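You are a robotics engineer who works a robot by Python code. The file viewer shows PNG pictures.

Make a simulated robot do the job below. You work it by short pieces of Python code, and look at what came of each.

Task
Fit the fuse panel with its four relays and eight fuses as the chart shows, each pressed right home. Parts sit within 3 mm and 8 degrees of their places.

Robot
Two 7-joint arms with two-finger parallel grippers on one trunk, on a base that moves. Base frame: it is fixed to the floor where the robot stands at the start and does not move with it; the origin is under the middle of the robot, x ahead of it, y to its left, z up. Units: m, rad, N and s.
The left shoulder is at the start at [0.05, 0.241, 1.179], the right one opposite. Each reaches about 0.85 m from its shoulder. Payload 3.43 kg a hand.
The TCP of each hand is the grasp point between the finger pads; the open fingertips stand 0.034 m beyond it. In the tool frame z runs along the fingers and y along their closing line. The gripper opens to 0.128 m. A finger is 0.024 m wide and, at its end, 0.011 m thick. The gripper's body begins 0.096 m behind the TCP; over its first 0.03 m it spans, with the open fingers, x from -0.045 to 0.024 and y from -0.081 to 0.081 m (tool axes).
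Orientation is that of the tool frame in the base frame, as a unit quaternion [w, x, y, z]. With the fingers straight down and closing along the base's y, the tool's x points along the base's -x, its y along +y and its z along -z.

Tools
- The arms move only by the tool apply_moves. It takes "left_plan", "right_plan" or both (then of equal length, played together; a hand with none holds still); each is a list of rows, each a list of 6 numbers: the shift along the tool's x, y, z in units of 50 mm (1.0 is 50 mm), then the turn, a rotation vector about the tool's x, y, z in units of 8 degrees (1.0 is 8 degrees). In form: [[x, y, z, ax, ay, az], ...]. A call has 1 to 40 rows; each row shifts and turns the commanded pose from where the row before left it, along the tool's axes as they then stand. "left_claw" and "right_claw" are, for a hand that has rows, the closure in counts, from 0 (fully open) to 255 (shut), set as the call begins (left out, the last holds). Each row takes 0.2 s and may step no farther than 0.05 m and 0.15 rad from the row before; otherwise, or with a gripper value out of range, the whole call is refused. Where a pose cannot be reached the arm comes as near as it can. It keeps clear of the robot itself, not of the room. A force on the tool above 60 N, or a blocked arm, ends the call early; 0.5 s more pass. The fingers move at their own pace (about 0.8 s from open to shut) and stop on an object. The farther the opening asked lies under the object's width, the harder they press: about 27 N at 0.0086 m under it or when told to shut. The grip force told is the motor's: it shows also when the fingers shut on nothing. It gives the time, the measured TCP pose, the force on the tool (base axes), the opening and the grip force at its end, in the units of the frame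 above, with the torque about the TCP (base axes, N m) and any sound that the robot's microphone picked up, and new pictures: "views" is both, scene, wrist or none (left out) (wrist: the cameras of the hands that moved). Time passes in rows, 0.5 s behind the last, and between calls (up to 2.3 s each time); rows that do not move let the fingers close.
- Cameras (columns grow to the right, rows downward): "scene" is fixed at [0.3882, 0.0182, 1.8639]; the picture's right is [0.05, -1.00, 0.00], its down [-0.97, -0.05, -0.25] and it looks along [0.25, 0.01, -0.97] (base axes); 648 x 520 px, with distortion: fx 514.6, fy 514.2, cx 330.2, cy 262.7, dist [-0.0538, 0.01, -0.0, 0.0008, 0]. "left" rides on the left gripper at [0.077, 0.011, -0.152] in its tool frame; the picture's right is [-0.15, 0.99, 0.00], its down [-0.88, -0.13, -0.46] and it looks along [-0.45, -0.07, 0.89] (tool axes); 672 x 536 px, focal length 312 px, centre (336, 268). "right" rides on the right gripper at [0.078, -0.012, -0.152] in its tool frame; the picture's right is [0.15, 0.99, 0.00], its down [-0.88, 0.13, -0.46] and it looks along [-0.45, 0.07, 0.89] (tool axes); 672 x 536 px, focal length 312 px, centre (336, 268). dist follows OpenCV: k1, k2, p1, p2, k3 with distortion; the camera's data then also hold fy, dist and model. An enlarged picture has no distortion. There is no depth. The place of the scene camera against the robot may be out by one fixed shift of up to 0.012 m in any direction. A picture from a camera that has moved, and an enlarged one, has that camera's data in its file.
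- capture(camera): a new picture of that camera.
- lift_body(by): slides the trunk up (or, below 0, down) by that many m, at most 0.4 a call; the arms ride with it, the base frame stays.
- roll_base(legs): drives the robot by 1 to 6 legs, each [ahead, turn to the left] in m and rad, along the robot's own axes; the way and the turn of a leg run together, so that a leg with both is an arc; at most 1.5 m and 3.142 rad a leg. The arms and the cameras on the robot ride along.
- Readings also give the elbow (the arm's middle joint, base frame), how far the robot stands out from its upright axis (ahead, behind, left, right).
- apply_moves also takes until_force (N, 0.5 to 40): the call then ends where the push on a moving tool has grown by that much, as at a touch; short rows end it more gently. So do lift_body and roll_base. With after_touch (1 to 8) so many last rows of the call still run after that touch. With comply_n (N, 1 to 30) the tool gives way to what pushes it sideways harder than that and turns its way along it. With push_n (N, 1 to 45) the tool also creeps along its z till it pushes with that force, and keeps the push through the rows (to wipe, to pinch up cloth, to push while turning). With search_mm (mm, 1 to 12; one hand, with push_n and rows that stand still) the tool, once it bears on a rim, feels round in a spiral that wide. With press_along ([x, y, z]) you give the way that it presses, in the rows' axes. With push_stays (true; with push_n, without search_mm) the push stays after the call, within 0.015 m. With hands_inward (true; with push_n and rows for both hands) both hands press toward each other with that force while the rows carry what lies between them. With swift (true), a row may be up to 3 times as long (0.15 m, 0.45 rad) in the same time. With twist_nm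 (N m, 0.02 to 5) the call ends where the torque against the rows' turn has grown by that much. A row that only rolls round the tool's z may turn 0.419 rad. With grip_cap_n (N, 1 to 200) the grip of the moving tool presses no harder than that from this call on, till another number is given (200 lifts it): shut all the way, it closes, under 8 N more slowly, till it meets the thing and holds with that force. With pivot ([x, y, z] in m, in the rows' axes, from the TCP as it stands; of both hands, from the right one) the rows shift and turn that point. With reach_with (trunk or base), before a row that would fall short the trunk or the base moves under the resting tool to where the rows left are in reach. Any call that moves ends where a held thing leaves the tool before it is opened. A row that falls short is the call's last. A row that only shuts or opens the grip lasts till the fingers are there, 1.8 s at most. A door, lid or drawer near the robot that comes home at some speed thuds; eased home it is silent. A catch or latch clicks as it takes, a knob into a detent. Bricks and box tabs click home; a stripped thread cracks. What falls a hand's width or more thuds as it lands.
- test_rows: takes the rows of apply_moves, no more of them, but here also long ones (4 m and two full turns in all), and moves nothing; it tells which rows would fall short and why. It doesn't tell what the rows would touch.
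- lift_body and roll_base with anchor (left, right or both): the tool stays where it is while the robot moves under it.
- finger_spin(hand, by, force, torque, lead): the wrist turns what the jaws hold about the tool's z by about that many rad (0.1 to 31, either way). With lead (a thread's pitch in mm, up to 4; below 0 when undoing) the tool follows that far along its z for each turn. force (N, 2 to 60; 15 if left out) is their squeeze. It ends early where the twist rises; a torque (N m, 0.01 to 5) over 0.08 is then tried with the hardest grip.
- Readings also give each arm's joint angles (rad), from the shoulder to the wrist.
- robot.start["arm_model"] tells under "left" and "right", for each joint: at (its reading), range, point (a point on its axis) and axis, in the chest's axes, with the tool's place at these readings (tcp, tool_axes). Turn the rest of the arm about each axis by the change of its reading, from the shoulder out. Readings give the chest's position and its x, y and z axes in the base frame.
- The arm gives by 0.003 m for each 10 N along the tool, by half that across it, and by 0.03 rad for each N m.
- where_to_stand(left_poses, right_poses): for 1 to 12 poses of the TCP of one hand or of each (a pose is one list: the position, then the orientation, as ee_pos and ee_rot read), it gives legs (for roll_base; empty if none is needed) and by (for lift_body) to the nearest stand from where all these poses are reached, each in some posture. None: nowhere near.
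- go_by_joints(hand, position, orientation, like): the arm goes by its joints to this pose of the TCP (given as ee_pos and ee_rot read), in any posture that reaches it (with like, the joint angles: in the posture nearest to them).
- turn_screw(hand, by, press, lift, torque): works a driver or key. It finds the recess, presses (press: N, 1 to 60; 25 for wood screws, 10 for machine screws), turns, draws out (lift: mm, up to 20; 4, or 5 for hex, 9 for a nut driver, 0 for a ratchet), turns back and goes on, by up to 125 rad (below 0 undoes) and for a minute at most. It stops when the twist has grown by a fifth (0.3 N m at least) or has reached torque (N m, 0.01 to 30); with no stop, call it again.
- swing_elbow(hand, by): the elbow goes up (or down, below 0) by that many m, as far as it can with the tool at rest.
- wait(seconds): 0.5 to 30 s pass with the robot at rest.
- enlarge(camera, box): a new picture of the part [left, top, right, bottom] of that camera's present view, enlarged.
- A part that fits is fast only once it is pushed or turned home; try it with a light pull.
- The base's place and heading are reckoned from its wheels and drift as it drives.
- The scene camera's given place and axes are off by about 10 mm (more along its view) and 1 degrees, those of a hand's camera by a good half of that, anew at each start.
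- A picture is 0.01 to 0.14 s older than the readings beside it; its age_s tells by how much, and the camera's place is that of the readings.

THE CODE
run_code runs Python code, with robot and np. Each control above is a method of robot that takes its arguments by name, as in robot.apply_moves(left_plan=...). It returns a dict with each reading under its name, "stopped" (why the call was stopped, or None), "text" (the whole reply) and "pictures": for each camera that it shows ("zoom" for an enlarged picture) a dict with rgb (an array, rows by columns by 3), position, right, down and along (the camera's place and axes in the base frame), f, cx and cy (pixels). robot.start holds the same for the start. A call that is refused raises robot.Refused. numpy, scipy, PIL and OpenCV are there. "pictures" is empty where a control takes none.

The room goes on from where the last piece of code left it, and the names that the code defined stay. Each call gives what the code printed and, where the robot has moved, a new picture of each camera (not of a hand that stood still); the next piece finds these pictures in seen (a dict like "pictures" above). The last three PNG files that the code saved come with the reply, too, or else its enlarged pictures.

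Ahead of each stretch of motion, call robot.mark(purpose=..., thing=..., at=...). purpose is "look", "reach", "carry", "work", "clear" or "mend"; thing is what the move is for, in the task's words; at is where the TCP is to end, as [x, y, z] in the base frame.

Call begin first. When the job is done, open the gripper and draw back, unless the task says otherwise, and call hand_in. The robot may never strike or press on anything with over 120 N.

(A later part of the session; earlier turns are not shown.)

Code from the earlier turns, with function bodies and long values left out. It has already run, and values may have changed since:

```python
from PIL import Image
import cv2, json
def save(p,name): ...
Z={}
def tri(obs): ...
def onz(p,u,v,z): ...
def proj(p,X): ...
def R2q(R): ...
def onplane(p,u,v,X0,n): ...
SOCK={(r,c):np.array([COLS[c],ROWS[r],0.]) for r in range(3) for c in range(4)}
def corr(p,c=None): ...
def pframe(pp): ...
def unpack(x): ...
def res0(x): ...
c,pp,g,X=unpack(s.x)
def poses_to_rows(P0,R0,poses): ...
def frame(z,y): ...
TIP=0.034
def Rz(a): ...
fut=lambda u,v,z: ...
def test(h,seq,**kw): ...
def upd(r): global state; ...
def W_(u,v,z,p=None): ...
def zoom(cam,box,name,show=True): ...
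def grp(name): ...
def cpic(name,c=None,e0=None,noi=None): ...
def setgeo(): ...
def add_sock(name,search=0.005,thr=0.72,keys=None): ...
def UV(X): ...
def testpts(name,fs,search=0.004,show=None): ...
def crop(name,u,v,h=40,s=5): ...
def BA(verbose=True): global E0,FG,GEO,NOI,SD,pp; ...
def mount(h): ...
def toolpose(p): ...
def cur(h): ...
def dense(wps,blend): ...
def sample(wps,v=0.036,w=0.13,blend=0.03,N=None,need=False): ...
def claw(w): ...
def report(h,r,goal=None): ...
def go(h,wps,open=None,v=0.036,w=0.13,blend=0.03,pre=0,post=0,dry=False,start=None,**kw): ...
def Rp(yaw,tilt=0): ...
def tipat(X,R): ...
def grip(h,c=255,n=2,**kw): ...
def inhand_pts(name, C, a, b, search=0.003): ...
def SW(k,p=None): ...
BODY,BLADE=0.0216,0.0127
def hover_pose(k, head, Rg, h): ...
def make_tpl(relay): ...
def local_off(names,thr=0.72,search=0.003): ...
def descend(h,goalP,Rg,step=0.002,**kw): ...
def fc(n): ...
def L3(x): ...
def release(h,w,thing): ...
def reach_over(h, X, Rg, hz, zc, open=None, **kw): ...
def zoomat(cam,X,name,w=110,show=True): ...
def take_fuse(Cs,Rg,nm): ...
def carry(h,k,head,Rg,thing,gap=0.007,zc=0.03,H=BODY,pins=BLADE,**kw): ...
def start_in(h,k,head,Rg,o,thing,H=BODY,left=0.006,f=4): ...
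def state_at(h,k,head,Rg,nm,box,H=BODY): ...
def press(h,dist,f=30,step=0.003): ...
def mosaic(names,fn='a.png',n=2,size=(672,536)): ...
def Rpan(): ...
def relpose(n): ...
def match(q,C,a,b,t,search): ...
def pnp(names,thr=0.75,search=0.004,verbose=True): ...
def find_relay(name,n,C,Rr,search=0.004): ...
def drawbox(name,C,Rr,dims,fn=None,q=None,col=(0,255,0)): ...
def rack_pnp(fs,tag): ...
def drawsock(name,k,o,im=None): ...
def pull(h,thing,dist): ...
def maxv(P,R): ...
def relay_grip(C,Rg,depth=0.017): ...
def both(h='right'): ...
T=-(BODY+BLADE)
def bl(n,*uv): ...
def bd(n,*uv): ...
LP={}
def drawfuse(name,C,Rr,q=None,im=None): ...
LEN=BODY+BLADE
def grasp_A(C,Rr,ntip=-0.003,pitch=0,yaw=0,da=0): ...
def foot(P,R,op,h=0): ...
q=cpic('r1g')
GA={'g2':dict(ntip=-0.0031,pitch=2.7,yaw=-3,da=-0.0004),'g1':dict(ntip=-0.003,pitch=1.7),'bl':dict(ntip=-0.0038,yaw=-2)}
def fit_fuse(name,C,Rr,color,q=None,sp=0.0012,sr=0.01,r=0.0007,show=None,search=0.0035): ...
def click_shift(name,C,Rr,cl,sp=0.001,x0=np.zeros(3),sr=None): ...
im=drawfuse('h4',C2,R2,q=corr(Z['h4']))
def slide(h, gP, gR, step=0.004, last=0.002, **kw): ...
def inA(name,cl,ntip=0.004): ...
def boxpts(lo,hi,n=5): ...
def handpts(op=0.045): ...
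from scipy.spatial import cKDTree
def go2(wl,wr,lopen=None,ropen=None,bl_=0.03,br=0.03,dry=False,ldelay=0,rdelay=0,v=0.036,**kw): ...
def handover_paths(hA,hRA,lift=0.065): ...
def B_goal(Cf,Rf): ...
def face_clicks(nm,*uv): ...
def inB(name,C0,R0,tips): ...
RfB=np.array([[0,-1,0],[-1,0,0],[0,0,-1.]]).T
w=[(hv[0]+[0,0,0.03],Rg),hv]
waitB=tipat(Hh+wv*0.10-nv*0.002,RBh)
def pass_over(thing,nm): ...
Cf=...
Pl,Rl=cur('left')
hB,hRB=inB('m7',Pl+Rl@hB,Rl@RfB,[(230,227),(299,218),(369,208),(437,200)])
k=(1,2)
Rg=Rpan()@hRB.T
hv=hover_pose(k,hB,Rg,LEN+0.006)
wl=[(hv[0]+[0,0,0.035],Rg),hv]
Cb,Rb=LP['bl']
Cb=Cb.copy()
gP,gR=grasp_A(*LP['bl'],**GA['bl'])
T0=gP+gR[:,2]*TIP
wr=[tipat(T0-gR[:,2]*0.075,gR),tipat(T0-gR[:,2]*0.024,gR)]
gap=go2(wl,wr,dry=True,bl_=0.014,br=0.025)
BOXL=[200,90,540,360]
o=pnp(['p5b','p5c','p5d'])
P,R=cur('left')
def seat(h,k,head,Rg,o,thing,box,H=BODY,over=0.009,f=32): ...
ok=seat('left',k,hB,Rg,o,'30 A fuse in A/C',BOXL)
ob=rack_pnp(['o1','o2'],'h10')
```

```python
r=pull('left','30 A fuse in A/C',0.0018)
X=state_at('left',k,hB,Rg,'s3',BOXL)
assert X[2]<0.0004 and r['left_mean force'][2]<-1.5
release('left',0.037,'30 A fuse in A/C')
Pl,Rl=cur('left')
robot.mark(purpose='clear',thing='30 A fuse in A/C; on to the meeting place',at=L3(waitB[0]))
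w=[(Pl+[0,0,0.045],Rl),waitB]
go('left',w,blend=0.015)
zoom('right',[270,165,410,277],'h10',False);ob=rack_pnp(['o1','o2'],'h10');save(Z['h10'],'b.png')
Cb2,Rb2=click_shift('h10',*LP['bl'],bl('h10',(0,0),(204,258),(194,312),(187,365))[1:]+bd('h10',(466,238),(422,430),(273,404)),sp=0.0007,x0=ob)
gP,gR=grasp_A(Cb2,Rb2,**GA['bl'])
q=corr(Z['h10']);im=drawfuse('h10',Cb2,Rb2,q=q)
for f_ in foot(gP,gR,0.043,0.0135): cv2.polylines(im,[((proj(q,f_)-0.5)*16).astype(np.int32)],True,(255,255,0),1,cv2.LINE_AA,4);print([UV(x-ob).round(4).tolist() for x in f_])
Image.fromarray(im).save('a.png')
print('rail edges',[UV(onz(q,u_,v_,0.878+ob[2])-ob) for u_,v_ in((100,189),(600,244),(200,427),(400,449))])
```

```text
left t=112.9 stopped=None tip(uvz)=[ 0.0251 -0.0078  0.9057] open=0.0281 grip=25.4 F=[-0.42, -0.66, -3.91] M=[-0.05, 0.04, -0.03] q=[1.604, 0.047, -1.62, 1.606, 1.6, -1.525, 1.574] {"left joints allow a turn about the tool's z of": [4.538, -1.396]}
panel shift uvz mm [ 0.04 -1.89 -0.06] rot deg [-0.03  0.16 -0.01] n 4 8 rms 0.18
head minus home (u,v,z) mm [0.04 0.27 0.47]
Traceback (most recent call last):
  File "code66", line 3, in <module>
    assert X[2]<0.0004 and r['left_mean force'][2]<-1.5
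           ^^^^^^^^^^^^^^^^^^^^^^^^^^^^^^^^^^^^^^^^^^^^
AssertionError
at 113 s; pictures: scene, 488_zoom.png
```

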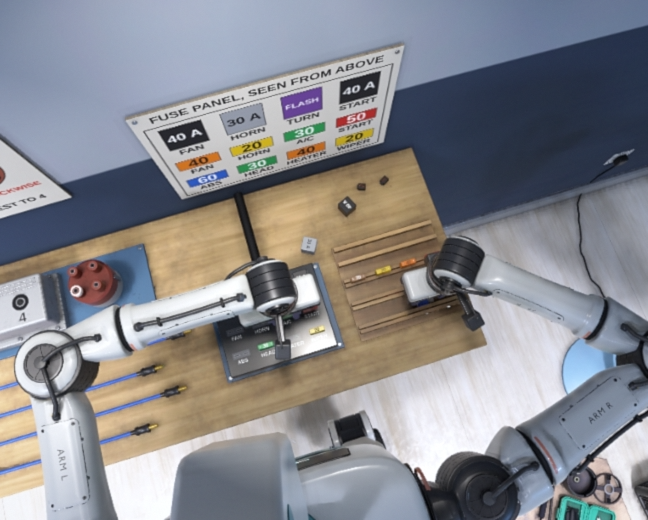

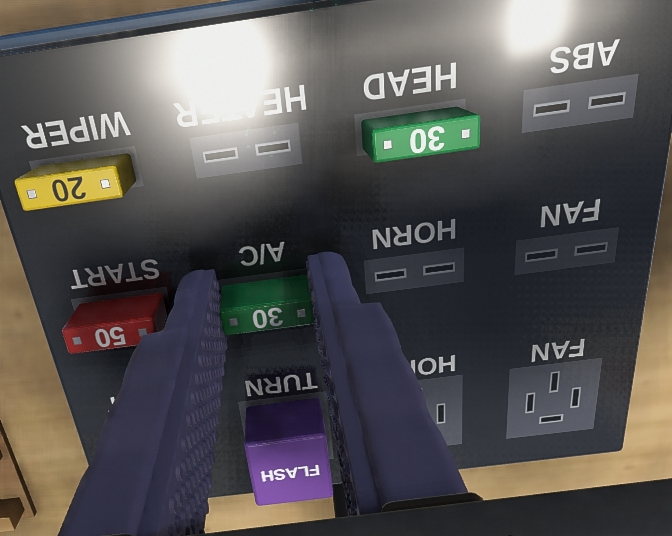

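```python
zoom('left',[280,195,390,283],'p7')
def flow(a,b,box):
    x0,y0,x1,y1=box;A=Z[a]['rgb'].astype(np.float32).mean(2);B=Z[b]['rgb'].astype(np.float32).mean(2);s=12
    m=cv2.matchTemplate(B[y0-s:y1+s,x0-s:x1+s],A[y0:y1,x0:x1],cv2.TM_CCOEFF_NORMED);i,j=np.unravel_index(m.argmax(),m.shape)
    sub=lambda a,b,c:0.5*(a-c)/(a-2*b+c)
    return round(j-s+sub(*m[i,j-1:j+2]),2),round(i-s+sub(*m[i-1:i+2,j]),2),round(float(m.max()),2)
print('fuse head',flow('p6','p7',(215,300,460,370)),'A/C label',flow('p6','p7',(240,95,400,185)))
for nm,b in(('HEAD label',(350,55,465,100)),('ABS',(520,75,640,130)),('FANrelay',(505,360,605,435)),('WIPER fuse',(20,160,130,210)),('HORN',(365,215,465,295)),('TURN',(240,370,325,400))): print(nm,flow('s2','s3',b))
r=upd(robot.wait(seconds=0.5));report('left',r)
mosaic(['p6','p7'])
```

```text
fuse head (np.float64(0.02), np.float64(-0.0), 1.0) A/C label (np.float64(-0.4), np.float64(-2.52), 0.99)
HEAD label (np.float64(-1.04), np.float64(-0.33), 0.98)
ABS (np.float64(-2.28), np.float64(-0.43), 0.93)
FANrelay (np.float64(-0.88), np.float64(-0.94), 0.99)
WIPER fuse (np.float64(0.77), np.float64(-1.19), 0.98)
HORN (np.float64(-0.81), np.float64(-0.97), 0.98)
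TURN (np.float64(-0.14), np.float64(-0.95), 0.98)
left t=113.4 stopped=None tip(uvz)=[ 0.0251 -0.0079  0.9058] open=0.0281 grip=25.9 F=[-1.19, -0.42, -4.38] M=[-0.04, 0.03, -0.02] q=[1.604, 0.047, -1.62, 1.606, 1.6, -1.525, 1.574] {}
at 113 s; pictures: scene, p7.png, a.png
```

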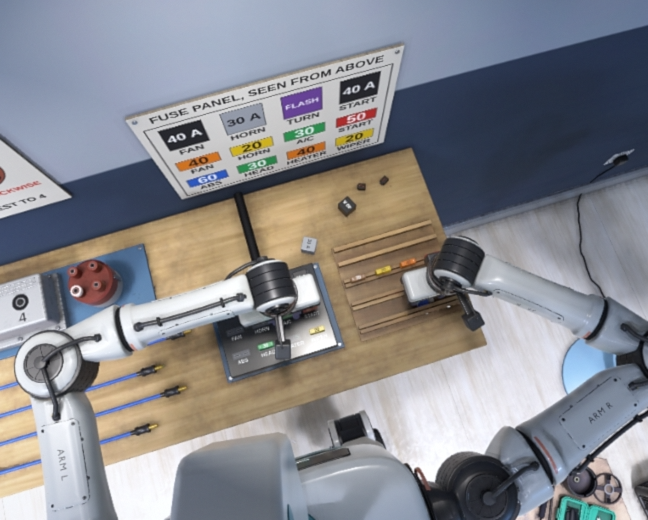

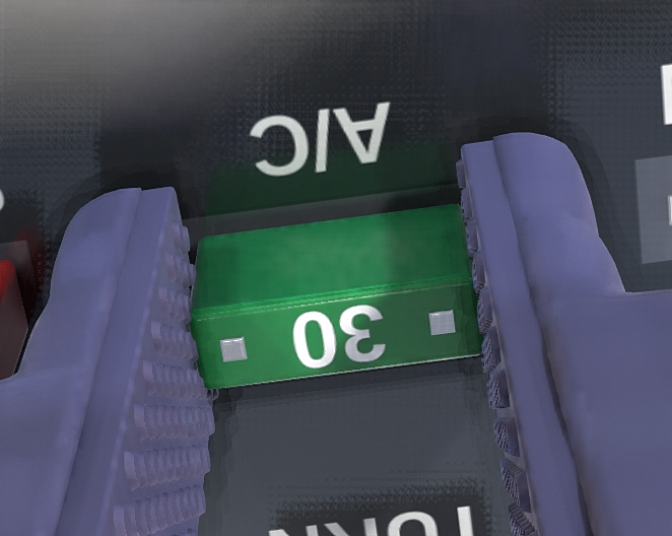

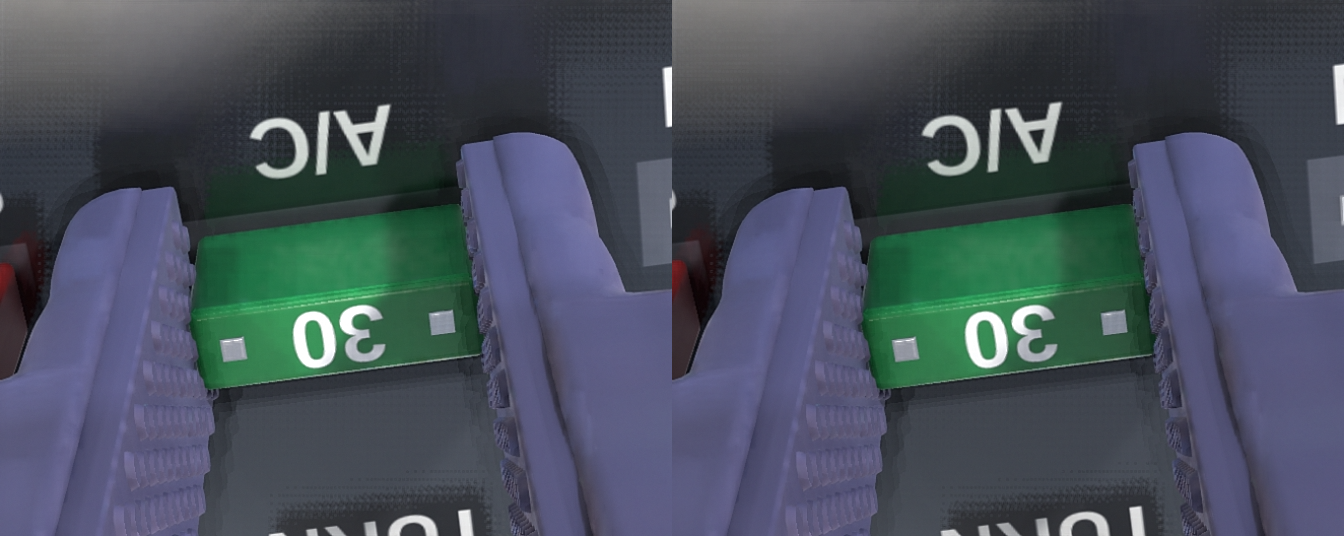

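```python
def head_obs(name,k,o):
    O,U,V=pframe(pp);q=corr(Z[name]);C=SW(k)+o+[0,0,BODY-0.0004]
    _c=globals()['cpic'];globals()['cpic']=lambda n:q
    try: Cn=inhand_pts(name,C,U,V,search=0.003)
    finally: globals()['cpic']=_c
    u_,v_=proj(q,Cn)[0];q=dict(q);q['position']=q['position']-o;return (q,u_,v_)
ol=pnp(['s3']);zoom('left',[370,125,460,195],'c_head',False);zoom('left',[195,150,285,220],'c_wip',False);zoom('left',[215,220,305,290],'c_st',False)
om=pnp(['m5r']);o7=pnp(['h7b']);o8=pnp(['h8b'])
zoom('scene',[245,325,295,365],'cs_head',False);zoom('scene',[295,310,345,350],'cs_wip',False)
z0=np.zeros(3)
for nm,k_,obs in(('HEAD',(2,1),[('c_head',ol),('m5r',om),('cs_head',z0)]),('WIPER',(2,3),[('c_wip',ol),('h7b',o7),('cs_wip',z0)]),('START',(1,3),[('c_st',ol),('h7b',o7),('h8b',o8)])):
    X_,e_=tri([head_obs(n,k_,o_) for n,o_ in obs]);print(nm,((UV(X_)-np.r_[SOCK[k_][:2],pp[2]+BODY])*1e3).round(2),np.round(np.array(e_)*1e3,2))
```

```text
panel shift uvz mm [ 0.04 -1.89 -0.06] rot deg [-0.03  0.16 -0.01] n 4 8 rms 0.18
panel shift uvz mm [ 0.33  0.65 -0.61] rot deg [-0.02 -0.01 -0.04] n 1 1 rms 0.02
panel shift uvz mm [0.94 1.67 0.62] rot deg [0.01 0.02 0.03] n 1 5 rms 0.31
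panel shift uvz mm [ 1.33  1.65 -0.58] rot deg [-0.    0.    0.07] n 0 4 rms 0.04
c_head score 0.98 shift [0.13 0.22] len 21.04 ang -0.1
m5r score 0.96 shift [-0.26  0.23] len 21.22 ang -0.04
cs_head score 1.0 shift [0.27 0.31] len 20.97 ang 0.01
HEAD [0.26 0.16 0.01] [0.04 0.08 0.1 ]
c_wip score 0.97 shift [-0.19 -0.07] len 21.0 ang -0.06
h7b score 0.93 shift [-0.44 -0.26] len 21.01 ang 0.12
cs_wip score 0.99 shift [-0.17  0.09] len 20.98 ang 0.01
WIPER [-0.28 -0.1   0.14] [0.1  0.07 0.16]
c_st score 0.87 shift [-0.46  0.49] len 21.4 ang -2.52
h7b score 0.95 shift [-0.53 -0.16] len 21.0 ang 0.06
h8b score 0.95 shift [-0.55 -0.21] len 20.99 ang 0.09
START [-0.5  -0.1   0.15] [0.37 0.16 0.21]
at 113 s; pictures: 497_zoom.png, 498_zoom.png, 499_zoom.png
```

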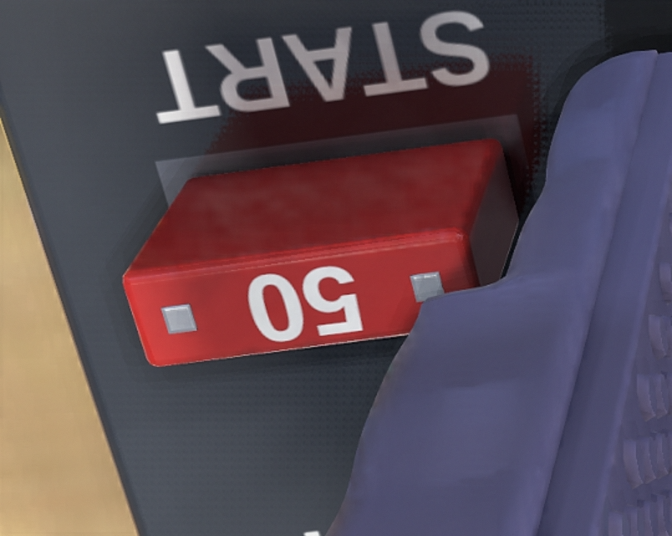

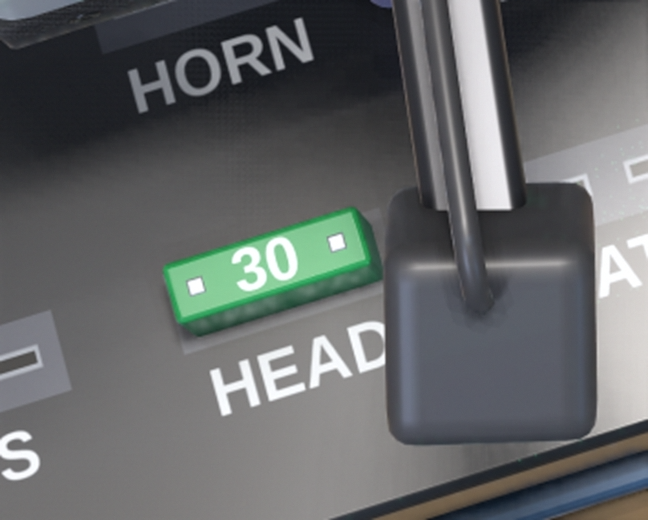

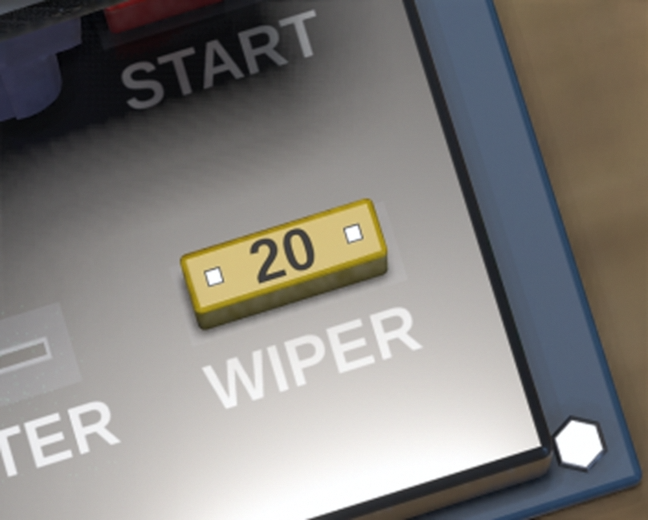

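```python
r=pull('left','30 A fuse in A/C',0.001)
X=state_at('left',k,hB,Rg,'s4',BOXL)
zoom('left',[280,195,390,283],'p8',False)
print('A/C label',flow('p6','p8',(240,95,400,185)))
```

```text
left t=114.3 stopped=None tip(uvz)=[ 0.0267 -0.0066  0.9059] open=0.0281 grip=26.1 F=[-1.17, -0.49, -4.1] M=[-0.02, 0.1, -0.02] q=[1.606, 0.047, -1.618, 1.606, 1.602, -1.527, 1.574] {"left joints allow a turn about the tool's z of": [4.538, -1.396]}
panel shift uvz mm [ 1.66 -0.65 -1.42] rot deg [ 0.01  0.03 -0.01] n 4 8 rms 0.16
head minus home (u,v,z) mm [0.03 0.17 2.04]
A/C label (np.float64(-0.52), np.float64(-7.12), 0.99)
at 114 s; pictures: scene, 503_zoom.png, 505_zoom.png
```

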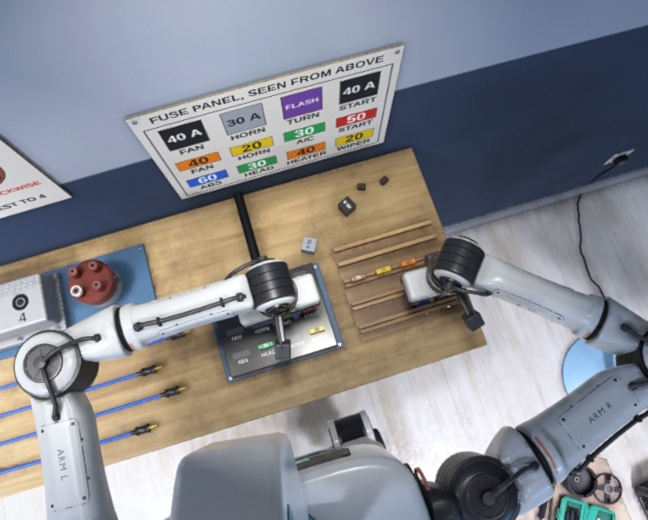

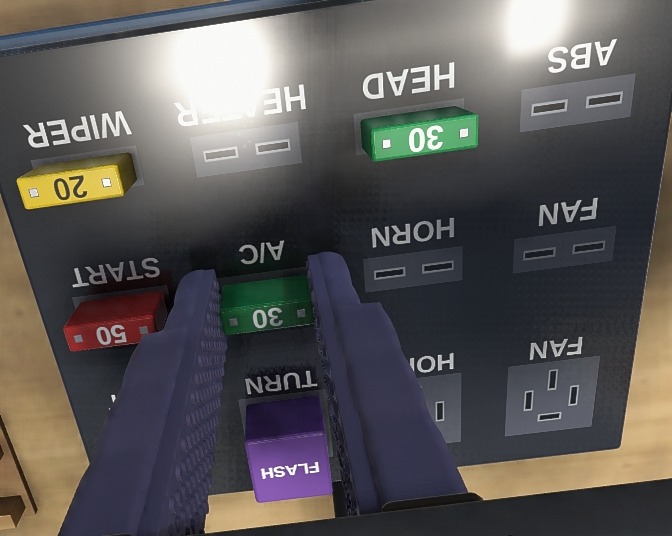

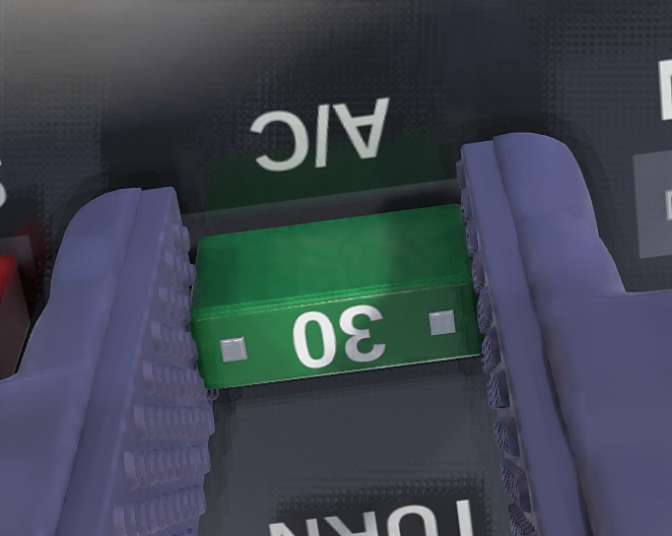

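```python
P,R=cur('left')
robot.mark(purpose='mend',thing='30 A fuse in A/C, freed by the pull: lift clear',at=L3(P+[0,0,0.014]))
r=upd(robot.apply_moves(left_plan=poses_to_rows(P,R,[(P+[0,0,s_],R) for s_ in(0.003,0.007,0.011,0.0135)])));report('left',r)
zoom('left',[280,195,390,283],'p8',False);print('fuse in hand',flow('p6','p8',(215,300,460,370)))
zoom('left',BOXL,'p5b',False);zoom('left',[260,110,420,238],'p5c',False);zoom('left',[370,110,540,300],'p5d',False)
o=pnp(['p5b','p5c','p5d']);P,R=cur('left');print('tips',UV(P+R@(hB+hRB@[0,0,T])-o),SOCK[k])
r=start_in('left',k,hB,Rg,o,'press the 30 A fuse home in A/C again',left=0.007)
X=state_at('left',k,hB,Rg,'s1',BOXL)
if X[2]<0.0098:
    r=press('left',X[2]+0.009,f=32);X=state_at('left',k,hB,Rg,'s2',BOXL)
zoom('left',[280,195,390,283],'p8')
```

```text
left t=115.5 stopped=None tip(uvz)=[ 0.0268 -0.0064  0.9245] open=0.0281 grip=26.1 F=[-0.3, 0.0, -0.8] M=[-0.04, -0.01, -0.01] q=[1.632, 0.049, -1.592, 1.604, 1.627, -1.553, 1.571] {"left joints allow a turn about the tool's z of": [4.538, -1.396], 'heard': 'pop'}
fuse in hand (np.float64(0.01), np.float64(0.01), 0.99)
panel shift uvz mm [ 1.6  -1.06  0.1 ] rot deg [-0.04  0.    0.06] n 7 13 rms 0.19
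tips [ 0.0252 -0.0032  0.903 ] [ 0.025  -0.0041  0.    ]
left t=117.3 stopped=stopped in row 5 (left hand): the force on the tool changed by as much as was asked; the commanded pose now lies on the row's line, as far along as the tool got tip(uvz)=[ 0.026  -0.0078  0.9139] open=0.0281 grip=24.9 F=[-0.3, 1.1, 0.8] M=[0.01, -0.02, 0.02] q=[1.613, 0.045, -1.604, 1.597, 1.614, -1.545, 1.567] {"left joints allow a turn about the tool's z of": [4.538, -1.396], 'stopped in row 5 (left hand)': "the force on the tool changed by as much as was asked; the commanded pose now lies on the row's line, as far along as the tool got"}
panel shift uvz mm [ 0.8  -1.86 -0.09] rot deg [ 0.02  0.02 -0.05] n 3 8 rms 0.16
head minus home (u,v,z) mm [0.15 0.29 8.73]
left t=118.8 stopped=None tip(uvz)=[ 0.0265 -0.0071  0.904 ] open=0.0281 grip=25.4 F=[-1.9, 2.4, 19.9] M=[0.08, 0.02, -0.01] q=[1.593, 0.045, -1.616, 1.599, 1.592, -1.531, 1.571] {"left joints allow a turn about the tool's z of": [4.538, -1.396], 'heard': 'snap'}
panel shift uvz mm [ 1.35 -1.14 -0.92] rot deg [-0.02  0.07  0.07] n 4 8 rms 0.17
head minus home (u,v,z) mm [ 0.08  0.13 -0.38]
at 119 s; pictures: scene, p8.png
```

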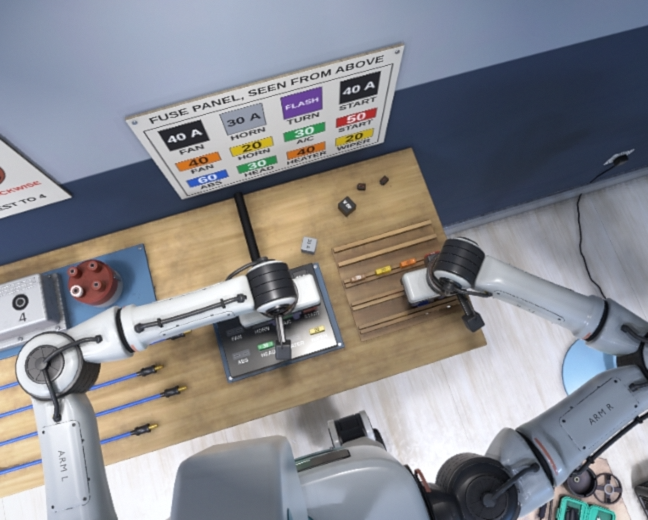

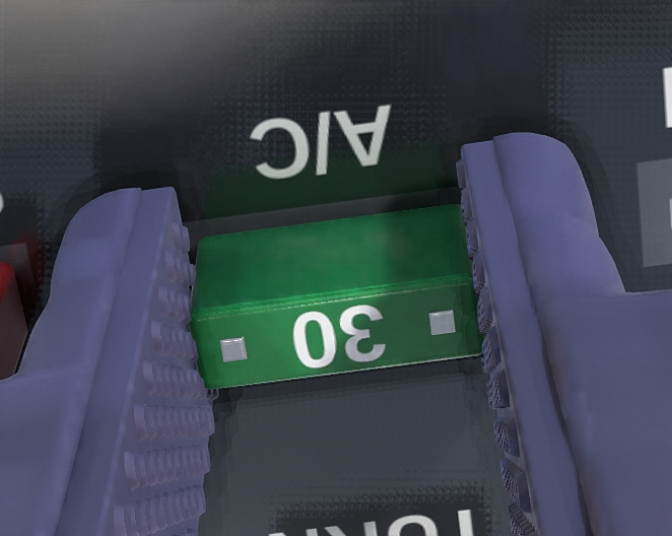

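```python
def light_pull(h,thing,relief):
    P,R=cur(h);d=R.T@[0,0,1.]
    robot.mark(purpose='work',thing='light pull on the '+thing,at=L3(P))
    rows=[L3(np.r_[d*relief*a/0.05,0,0,0]) for a in(0.35,0.35,0.2,0.1)]+[[0.]*6]*2
    r=upd(robot.apply_moves(**{h+'_plan':rows}));F=r[h+'_mean force'][2];print('after relief',F)
    if F>-1.3:
        r=upd(robot.apply_moves(**{h+'_plan':[L3(np.r_[d*0.0003/0.05,0,0,0])]*14},until_force=float(max(1.5,F+2.0))))
    report(h,r);return r
r=light_pull('left','30 A fuse in A/C',0.0098)
X=state_at('left',k,hB,Rg,'s3',BOXL)
```

```text
after relief -0.1
left t=122.0 stopped=stopped in row 4 (left hand): the force on the tool changed by as much as was asked; the commanded pose now lies on the row's line, as far along as the tool got tip(uvz)=[ 0.0276 -0.0063  0.9038] open=0.0281 grip=25.3 F=[-0.6, 1.0, 0.1] M=[0.01, 0.04, -0.02] q=[1.593, 0.045, -1.613, 1.597, 1.595, -1.536, 1.569] {"left joints allow a turn about the tool's z of": [4.538, -1.396], 'stopped in row 4 (left hand)': "the force on the tool changed by as much as was asked; the commanded pose now lies on the row's line, as far along as the tool got"}
panel shift uvz mm [ 2.5  -0.43 -1.19] rot deg [-0.01  0.06  0.02] n 4 8 rms 0.17
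head minus home (u,v,z) mm [ 0.11  0.31 -0.31]
at 122 s; pictures: scene, 531_zoom.png
```

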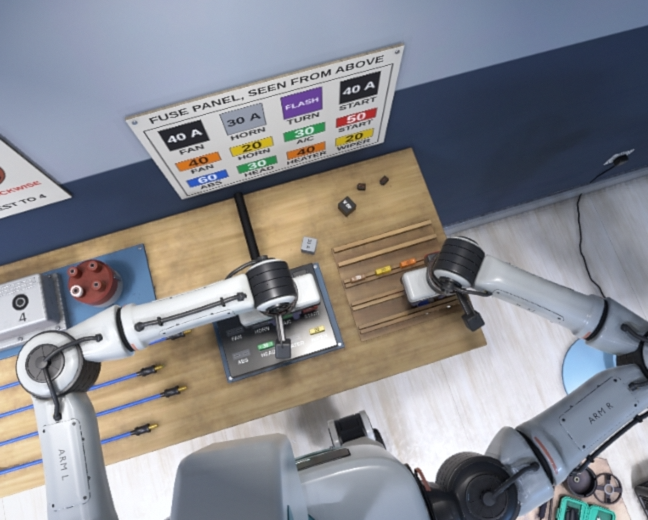

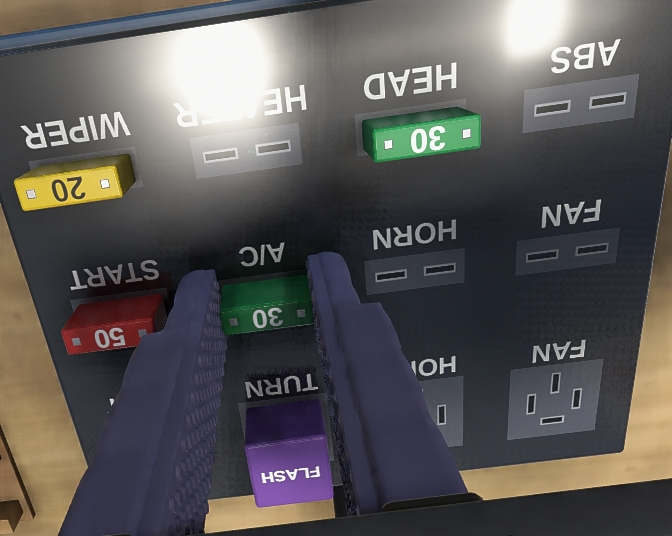

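```python
release('left',0.037,'30 A fuse in A/C')
Pl,Rl=cur('left')
robot.mark(purpose='clear',thing='30 A fuse in A/C; on toward the meeting place',at=L3(waitB[0]))
w=[(Pl+[0,0,0.045],Rl),waitB]
go('left',w,blend=0.015)
zoom('right',[270,165,410,277],'h11',False);print('picture moved',flow('h10','h11',(180,200,470,435)));ob=rack_pnp(['o1','o2'],'h10')
du,dv,_=flow('h10','h11',(180,200,470,435));sh=lambda u,v:(u+du,v+dv)
Cb2,Rb2=click_shift('h11',*LP['bl'],bl('h11',(0,0),sh(204,258),sh(194,312),sh(187,365))[1:]+bd('h11',sh(466,238),sh(422,430),sh(273,404)),sp=0.0007,x0=ob)
gP,gR=grasp_A(Cb2,Rb2,**GA['bl'])
q=corr(Z['h11']);im=drawfuse('h11',Cb2,Rb2,q=q)
for f_ in foot(gP,gR,0.043,0.0135): cv2.polylines(im,[((proj(q,f_)-0.5)*16).astype(np.int32)],True,(255,255,0),1,cv2.LINE_AA,4);print([UV(x-ob).round(4).tolist() for x in f_])
Image.fromarray(im).save('a.png')
print('rail edges',[UV(onz(q,u_+du,v_+dv,0.878+ob[2])-ob) for u_,v_ in((100,189),(600,244),(200,427),(400,449))])
```

```text
left t=123.4 stopped=None tip(uvz)=[ 0.0268 -0.0077  0.904 ] open=0.037 grip=0.1 F=[0.06, 0.02, 0.01] M=[-0.06, -0.02, -0.02] q=[1.592, 0.045, -1.614, 1.602, 1.593, -1.534, 1.573] {"left joints allow a turn about the tool's z of": [4.538, -1.396]}
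left t=127.2 stopped=None tip(uvz)=[-0.0117 -0.0441  1.0583] open=0.037 grip=0.0 F=[-0.1, 0.4, 0.2] M=[0.0, 0.01, 0.0] q=[1.431, 0.784, -1.168, 2.208, 1.782, -1.091, -0.157]
   err(tool,mm)=[0.57 0.62 0.99] rot(deg)=[-0.44 -0.22  0.17] {"left joints allow a turn about the tool's z of": [2.793, -3.84]}
picture moved (np.float64(-1.9), np.float64(2.02), 1.0)
h10o1 [('o1', 0.91, array([0.38, 0.15]), np.float64(20.96), np.float64(0.1))]
h10o2 [('o2', 0.97, array([0.36, 0.1 ]), np.float64(20.93), np.float64(-0.0))]
rack shift [ 0.33 -0.26 -0.14] 0.08912105931268736
h11 shift uvz [ 0.79  0.63 -0.78] rot(a,n,w) [0.01 0.02 0.  ] res [-0.2 -2.5  0.8 -0.5 -0.6 -0.7  1.7 -0.2 -1.3  2.1 -0.3  1.9]
[[0.2766, -0.0571, 0.8771], [0.2656, -0.0567, 0.877], [0.2665, -0.0328, 0.8773], [0.2775, -0.0332, 0.8775]]
[[0.3196, -0.0588, 0.8776], [0.3305, -0.0592, 0.8778], [0.3314, -0.0352, 0.8781], [0.3205, -0.0348, 0.8779]]
rail edges [array([ 0.3286, -0.0617,  0.878 ]), array([ 0.2645, -0.0622,  0.878 ]), array([ 0.3134, -0.03  ,  0.878 ]), array([ 0.2858, -0.0301,  0.878 ])]
at 127 s; pictures: scene, left, a.png
```

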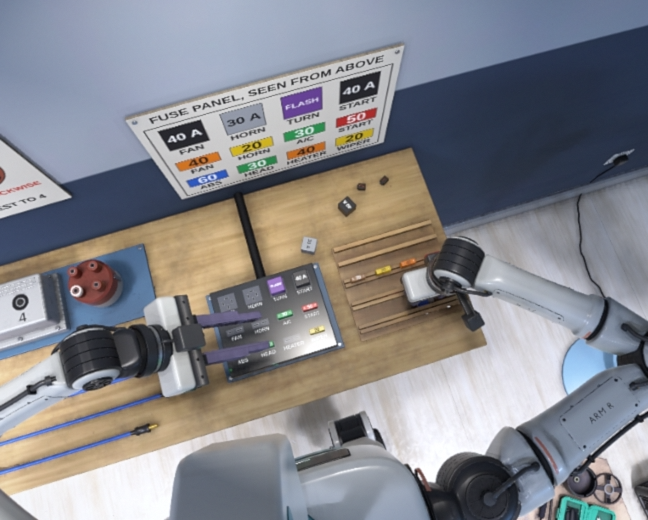

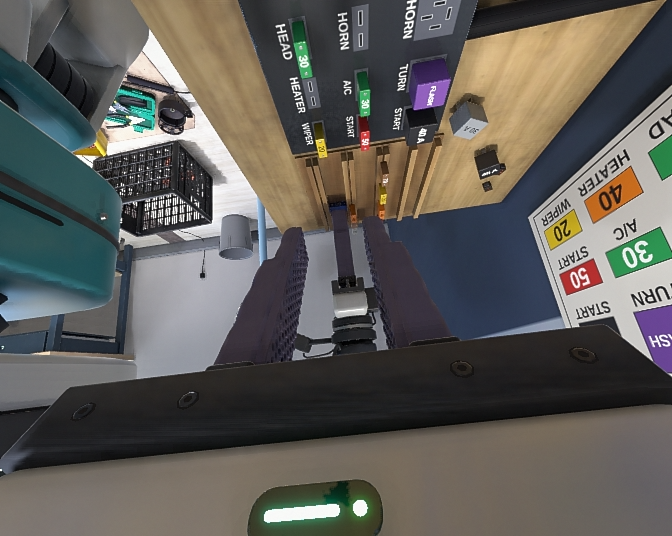

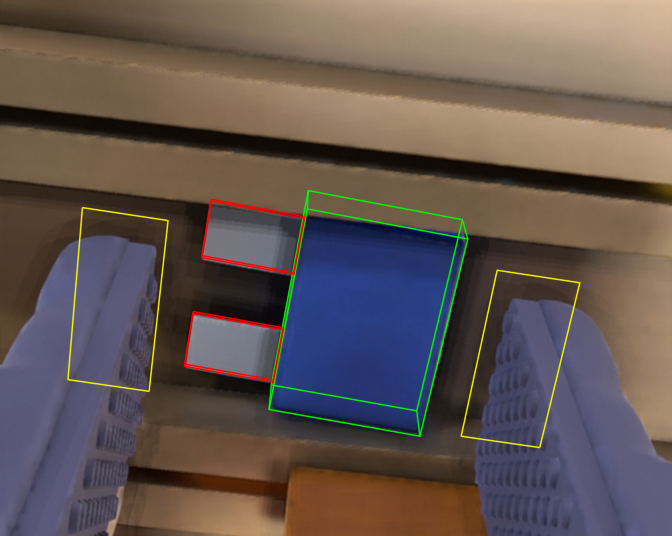

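```python
robot.mark(purpose='reach',thing='blue 60 A fuse, lying between the rails',at=L3(gP))
r=slide('right',gP,gR,until_force=3)
ob=rack_pnp(['o1','o2'],'h12')
P,R=cur('right');tipz=(P+R[:,2]*TIP-ob)[2];print('tip z',tipz)
if tipz<0.8658:
    r=grip('right',255,5,grip_cap_n=14)
zoom('right',[270,180,410,292],'h13')
```

```text
right t=128.8 stopped=None tip(uvz)=[ 0.299  -0.0455  0.8646] open=0.0429 grip=0.0 F=[-0.4, -0.7, 1.3] M=[0.07, 0.01, 0.01] q=[1.487, 1.374, -1.658, 2.203, -1.702, 1.447, -2.271]
   err(tool,mm)=[-0.09  0.01 -0.71] rot(deg)=[-0.03  0.05 -0.19] {"right joints allow a turn about the tool's z of": [5.236, -0.698]}
h12o1 [('o1', 0.87, array([0.19, 0.4 ]), np.float64(21.1), np.float64(0.3))]
h12o2 [('o2', 0.95, array([0.18, 0.56]), np.float64(20.99), np.float64(-0.0))]
rack shift [ 0.14 -0.21  0.49] 0.2545035670536805
tip z 0.8641254899319578
right t=130.6 stopped=None tip(uvz)=[ 0.2989 -0.0455  0.8646] open=0.0339 grip=12.8 F=[0.13, 0.07, 0.24] M=[0.0, 0.0, 0.0] q=[1.487, 1.374, -1.658, 2.203, -1.702, 1.447, -2.271] {"right joints allow a turn about the tool's z of": [5.236, -0.698]}
at 131 s; pictures: scene, right, h13.png
```

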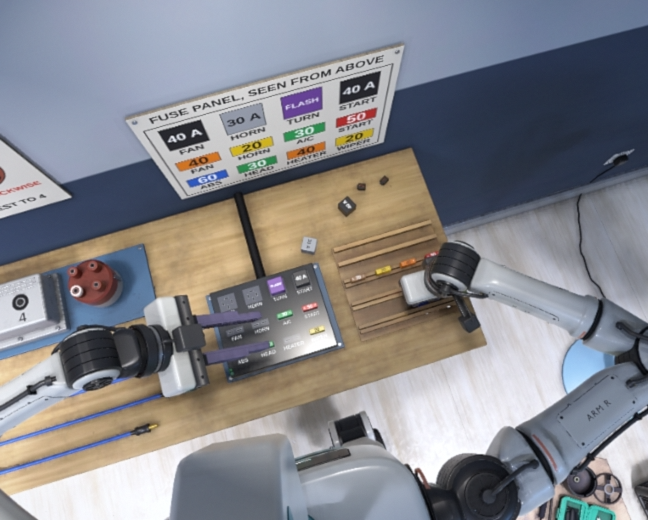

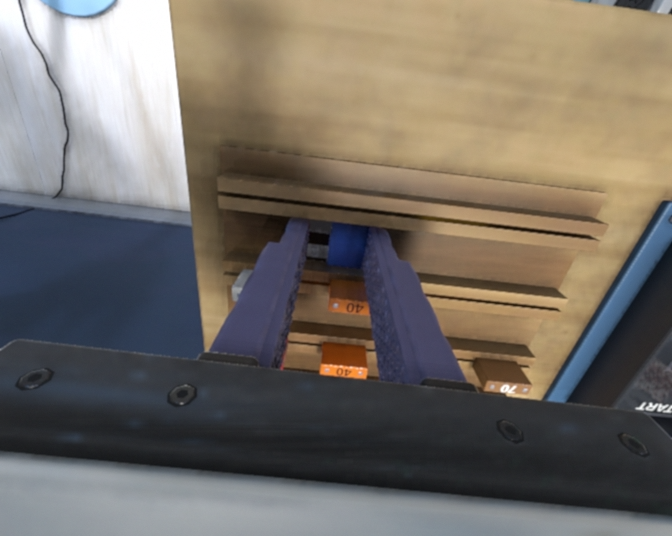

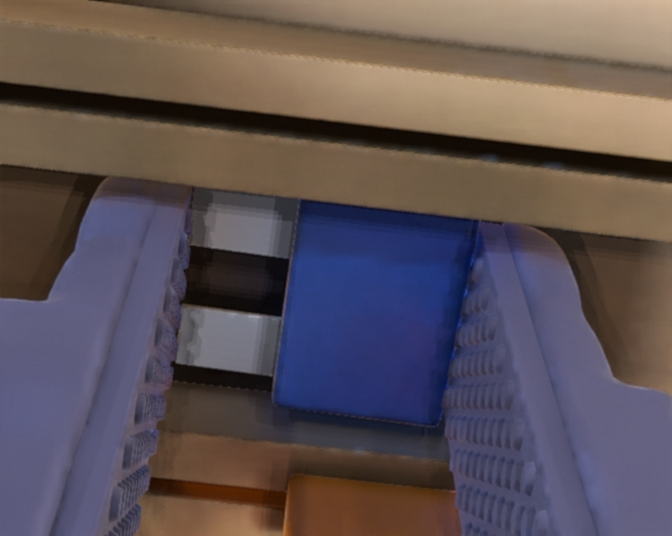

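```python
hA,hRA=inA('h13',bl('h13',(0,0),(189,246),(181,304),(175,364))[1:]+bd('h13',(0,0),(438,427),(272,403))[1:],ntip=0.0035)
pre,wr=handover_paths(hA,hRA,0.078)
sl_,sr_=cur('left'),cur('right')
slow=[(sr_[0]+[0,0,s_],sr_[1]) for s_ in(0.003,0.008,0.016)]
pr=slow+sample([slow[-1]]+wr,blend=0.022)
N=len(pr);pl=[sl_]*(N-6)+sample([sl_,pre],N=6)
hp=handpts();ds=[cKDTree(a[0]+hp@a[1].T).query(b[0]+hp@b[1].T)[0].min() for a,b in zip(pl,pr)]
a=dict(left_plan=poses_to_rows(*sl_,pl),right_plan=poses_to_rows(*sr_,pr))
print(N,(np.array(ds)*1e3).round(0),robot.test_rows(**a)['text']);assert min(ds)>0.011
robot.mark(purpose='carry',thing='blue 60 A fuse, to pass it to the left hand blades down',at=L3(wr[-1][0]))
r=upd(robot.apply_moves(**a,left_claw=claw(0.044)));report('left',r,pre);report('right',r,wr[-1])
zoom('left',[275,165,395,261],'m8');zoom('right',[270,170,410,282],'m8r')
```

```text
h13 shift uvz [-0.   -0.38 -0.41] rot(a,n,w) [0.24 0.43 0.2 ] res [-0.7 -1.8  0.6  1.4  0.3 -1.2 -0.6 -0.4  0.3  2.2]
in hand head [ 0.51 17.15 30.98]
14 [218. 218. 218. 218. 217. 207. 193. 179. 163. 132.  90.  49.  23.  13.] every row is in reach
left t=133.8 stopped=None tip(uvz)=[ 0.0369 -0.0461  1.01  ] open=0.0443 grip=0.1 F=[-0.7, -0.3, 0.5] M=[0.02, -0.03, -0.01] q=[1.367, 0.623, -1.285, 2.159, 1.581, -1.019, -0.075]
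   err(tool,mm)=[ 0.12 -0.86 -2.47] rot(deg)=[0.41 0.16 0.09] {"left joints allow a turn about the tool's z of": [2.793, -2.967], "right joints allow a turn about the tool's z of": [5.411, -0.698]}
right t=133.8 stopped=None tip(uvz)=[ 0.0699 -0.0443  0.9752] open=0.0339 grip=12.2 F=[-0.4, 0.1, -0.3] M=[-0.01, 0.02, -0.01] q=[1.447, 1.276, -1.487, 2.239, -1.105, 0.951, -2.349]
   err(tool,mm)=[-0.13 -0.07  0.44] rot(deg)=[ 0.39 -0.24  0.07] {"left joints allow a turn about the tool's z of": [2.793, -2.967], "right joints allow a turn about the tool's z of": [5.411, -0.698]}
at 134 s; pictures: scene, right, left, m8.png, m8r.png
```

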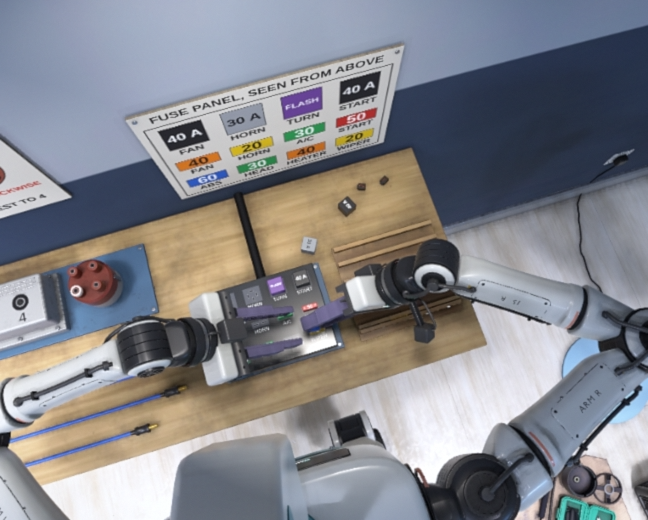

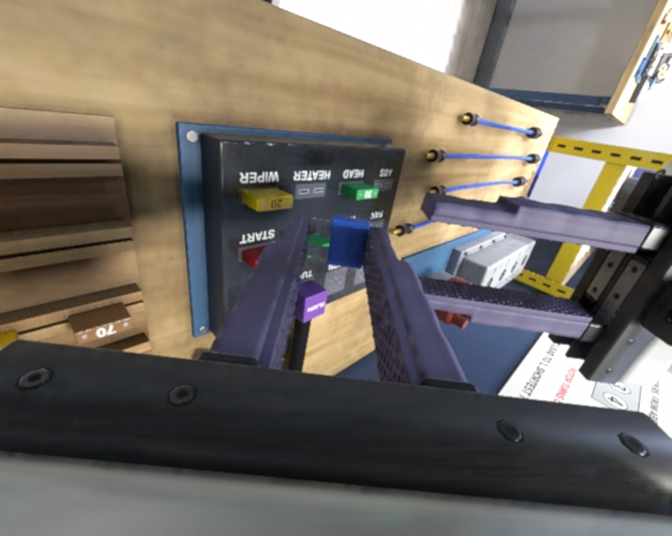

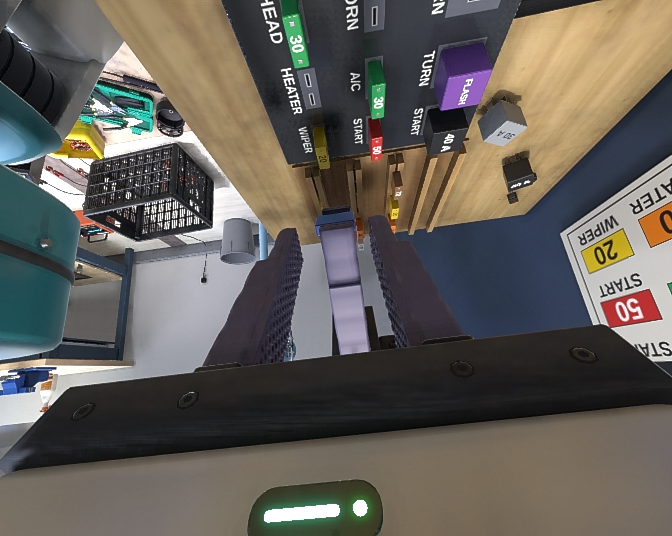

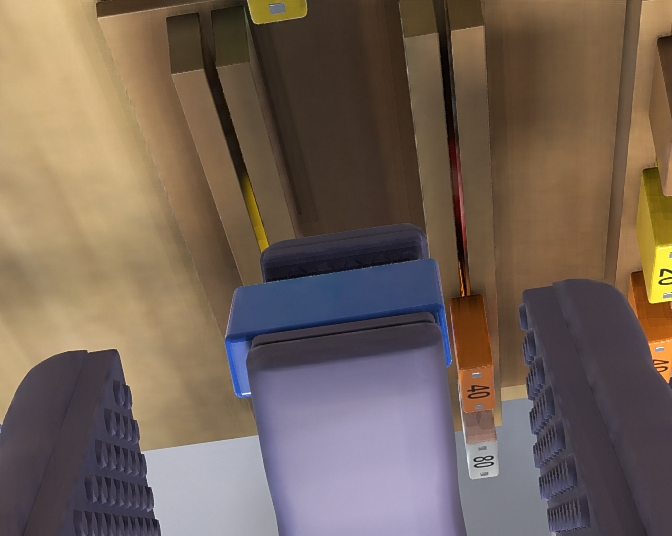

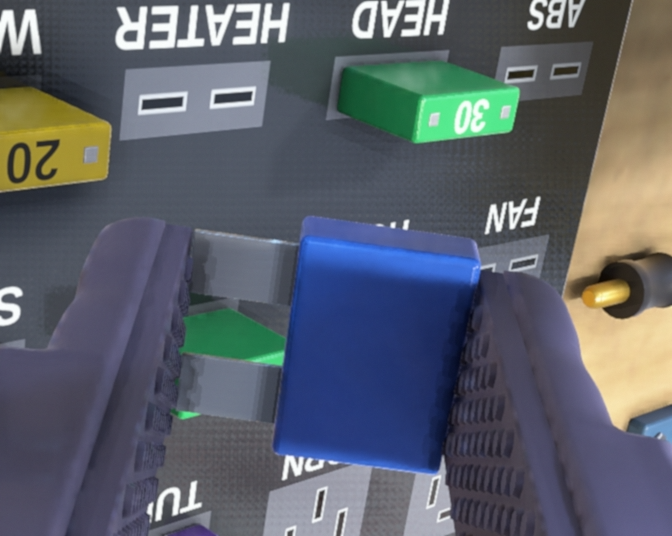

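```python
Pl,Rl=cur('left');Pr,Rr_=cur('right')
Cf,Rf=click_shift('m8',Pr+Rr_@hA,Rr_@hRA,face_clicks('m8',(224,338),(445,303),(235,287),(436,258),(236,398),(452,365)),sp=0.0012,sr=0.015)
print('seen, in left tool',(Rl.T@(Cf-Pl)*1e3).round(2),(Rl.T@Rf).round(3).tolist())
gP,gR=B_goal(Cf,Rf)
robot.mark(purpose='reach',thing='blue 60 A fuse in the right hand',at=L3(gP))
r=slide('left',gP,gR,step=0.005,last=0.004,until_force=3)
zoom('left',[275,185,395,281],'m9')
```

```text
m8 shift uvz [ 0.25 -1.2   1.67] rot(a,n,w) [-0.23 -0.09  0.51] res [ 0.7 -1.2 -1.2  0.9 -0.7  0.9  0.5 -0.9  0.6 -0.7  0.2  0.5]
seen, in left tool [-3.16  0.4  63.75] [[-0.01, -1.0, 0.01], [-1.0, 0.01, -0.012], [0.012, -0.01, -1.0]]
left t=136.2 stopped=None tip(uvz)=[ 0.0714 -0.0464  0.9786] open=0.0443 grip=0.1 F=[0.2, -0.2, 0.0] M=[0.02, -0.02, 0.02] q=[1.323, 0.531, -1.367, 2.122, 1.426, -0.953, -0.002]
   err(tool,mm)=[-0.95 -0.6   2.34] rot(deg)=[-0.22 -0.07  0.15] {"left joints allow a turn about the tool's z of": [2.967, -3.491]}
at 136 s; pictures: scene, left, m9.png
```

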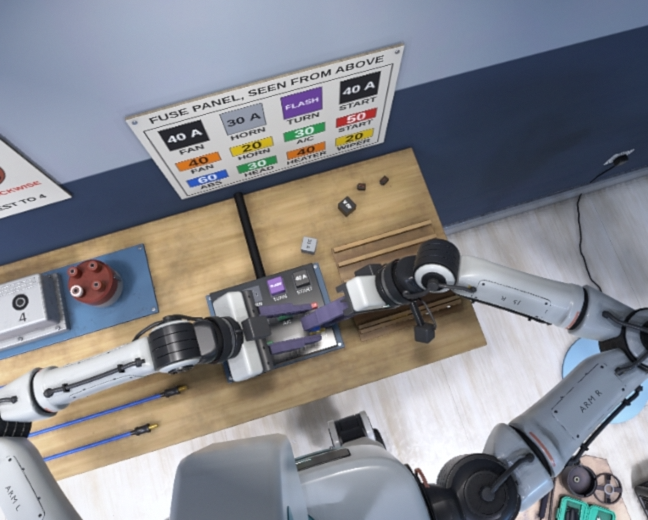

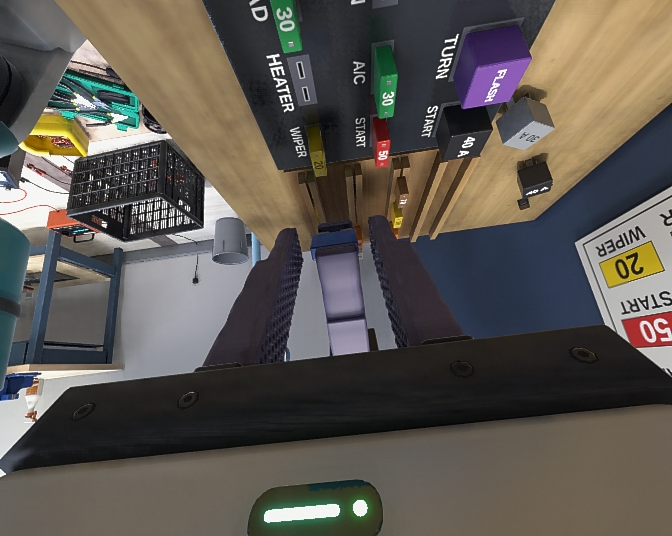

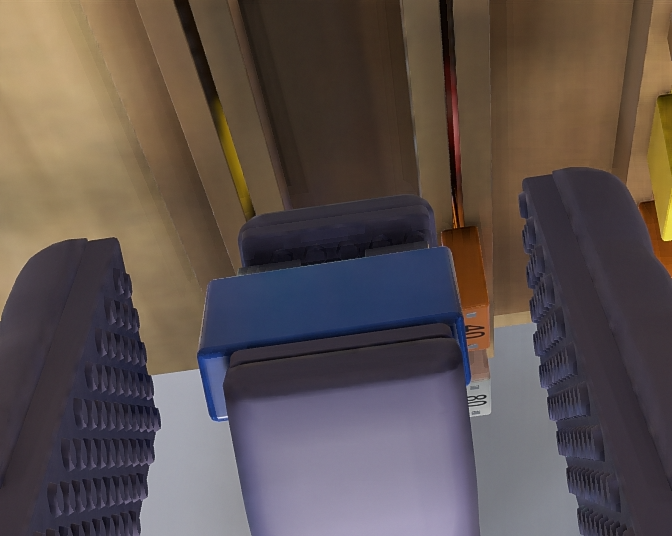

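```python
Pl,Rl=cur('left')
Cf,Rf=click_shift('m9',Pl+Rl@[-0.002,0,0.0195],Rl@RfB,face_clicks('m9',(197,353),(463,315),(209,281),(449,246),(210,421),(471,384)),sp=0.001,sr=0.01)
hB=Rl.T@(Cf-Pl);print('in left tool',hB*1e3)
assert abs(hB[1])<0.0012
pass_over('blue 60 A fuse, now in the left hand','m10')
```

```text
m9 shift uvz [ 0.46 -0.21 -0.27] rot(a,n,w) [ 0.03 -0.03  0.1 ] res [-0.3 -1.2 -0.8 -1.  -0.7 -0.3  0.5 -0.2  1.   1.1  0.4  1.7]
in left tool [-2.1182 -0.206  20.0155]
left t=138.6 stopped=None tip(uvz)=[ 0.0715 -0.0465  0.9784] open=0.0286 grip=9.6 F=[-0.15, -0.29, 0.1] M=[0.03, 0.06, 0.01] q=[1.323, 0.529, -1.367, 2.122, 1.426, -0.953, -0.002] {"left joints allow a turn about the tool's z of": [2.967, -3.491]}
right t=139.4 stopped=None tip(uvz)=[ 0.0714 -0.0436  0.9749] open=0.0429 grip=0.1 F=[-0.07, 0.14, -0.24] M=[-0.02, -0.02, 0.03] q=[1.44, 1.283, -1.489, 2.239, -1.103, 0.941, -2.363] {"right joints allow a turn about the tool's z of": [5.411, -0.698]}
right t=140.9 stopped=None tip(uvz)=[ 0.1088 -0.0429  1.0147] open=0.0429 grip=0.0 F=[-0.9, -0.5, -0.3] M=[-0.02, 0.02, 0.01] q=[1.491, 1.384, -1.403, 2.199, -0.956, 1.091, -2.447] {"right joints allow a turn about the tool's z of": [5.411, -0.524]}
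left t=141.6 stopped=None tip(uvz)=[ 0.0715 -0.0465  0.9786] open=0.0281 grip=25.9 F=[0.11, -0.38, -0.25] M=[-0.02, 0.01, 0.01] q=[1.323, 0.529, -1.367, 2.122, 1.426, -0.953, -0.002] {"left joints allow a turn about the tool's z of": [2.967, -3.491]}
at 142 s; pictures: scene, right, left, m10.png
```

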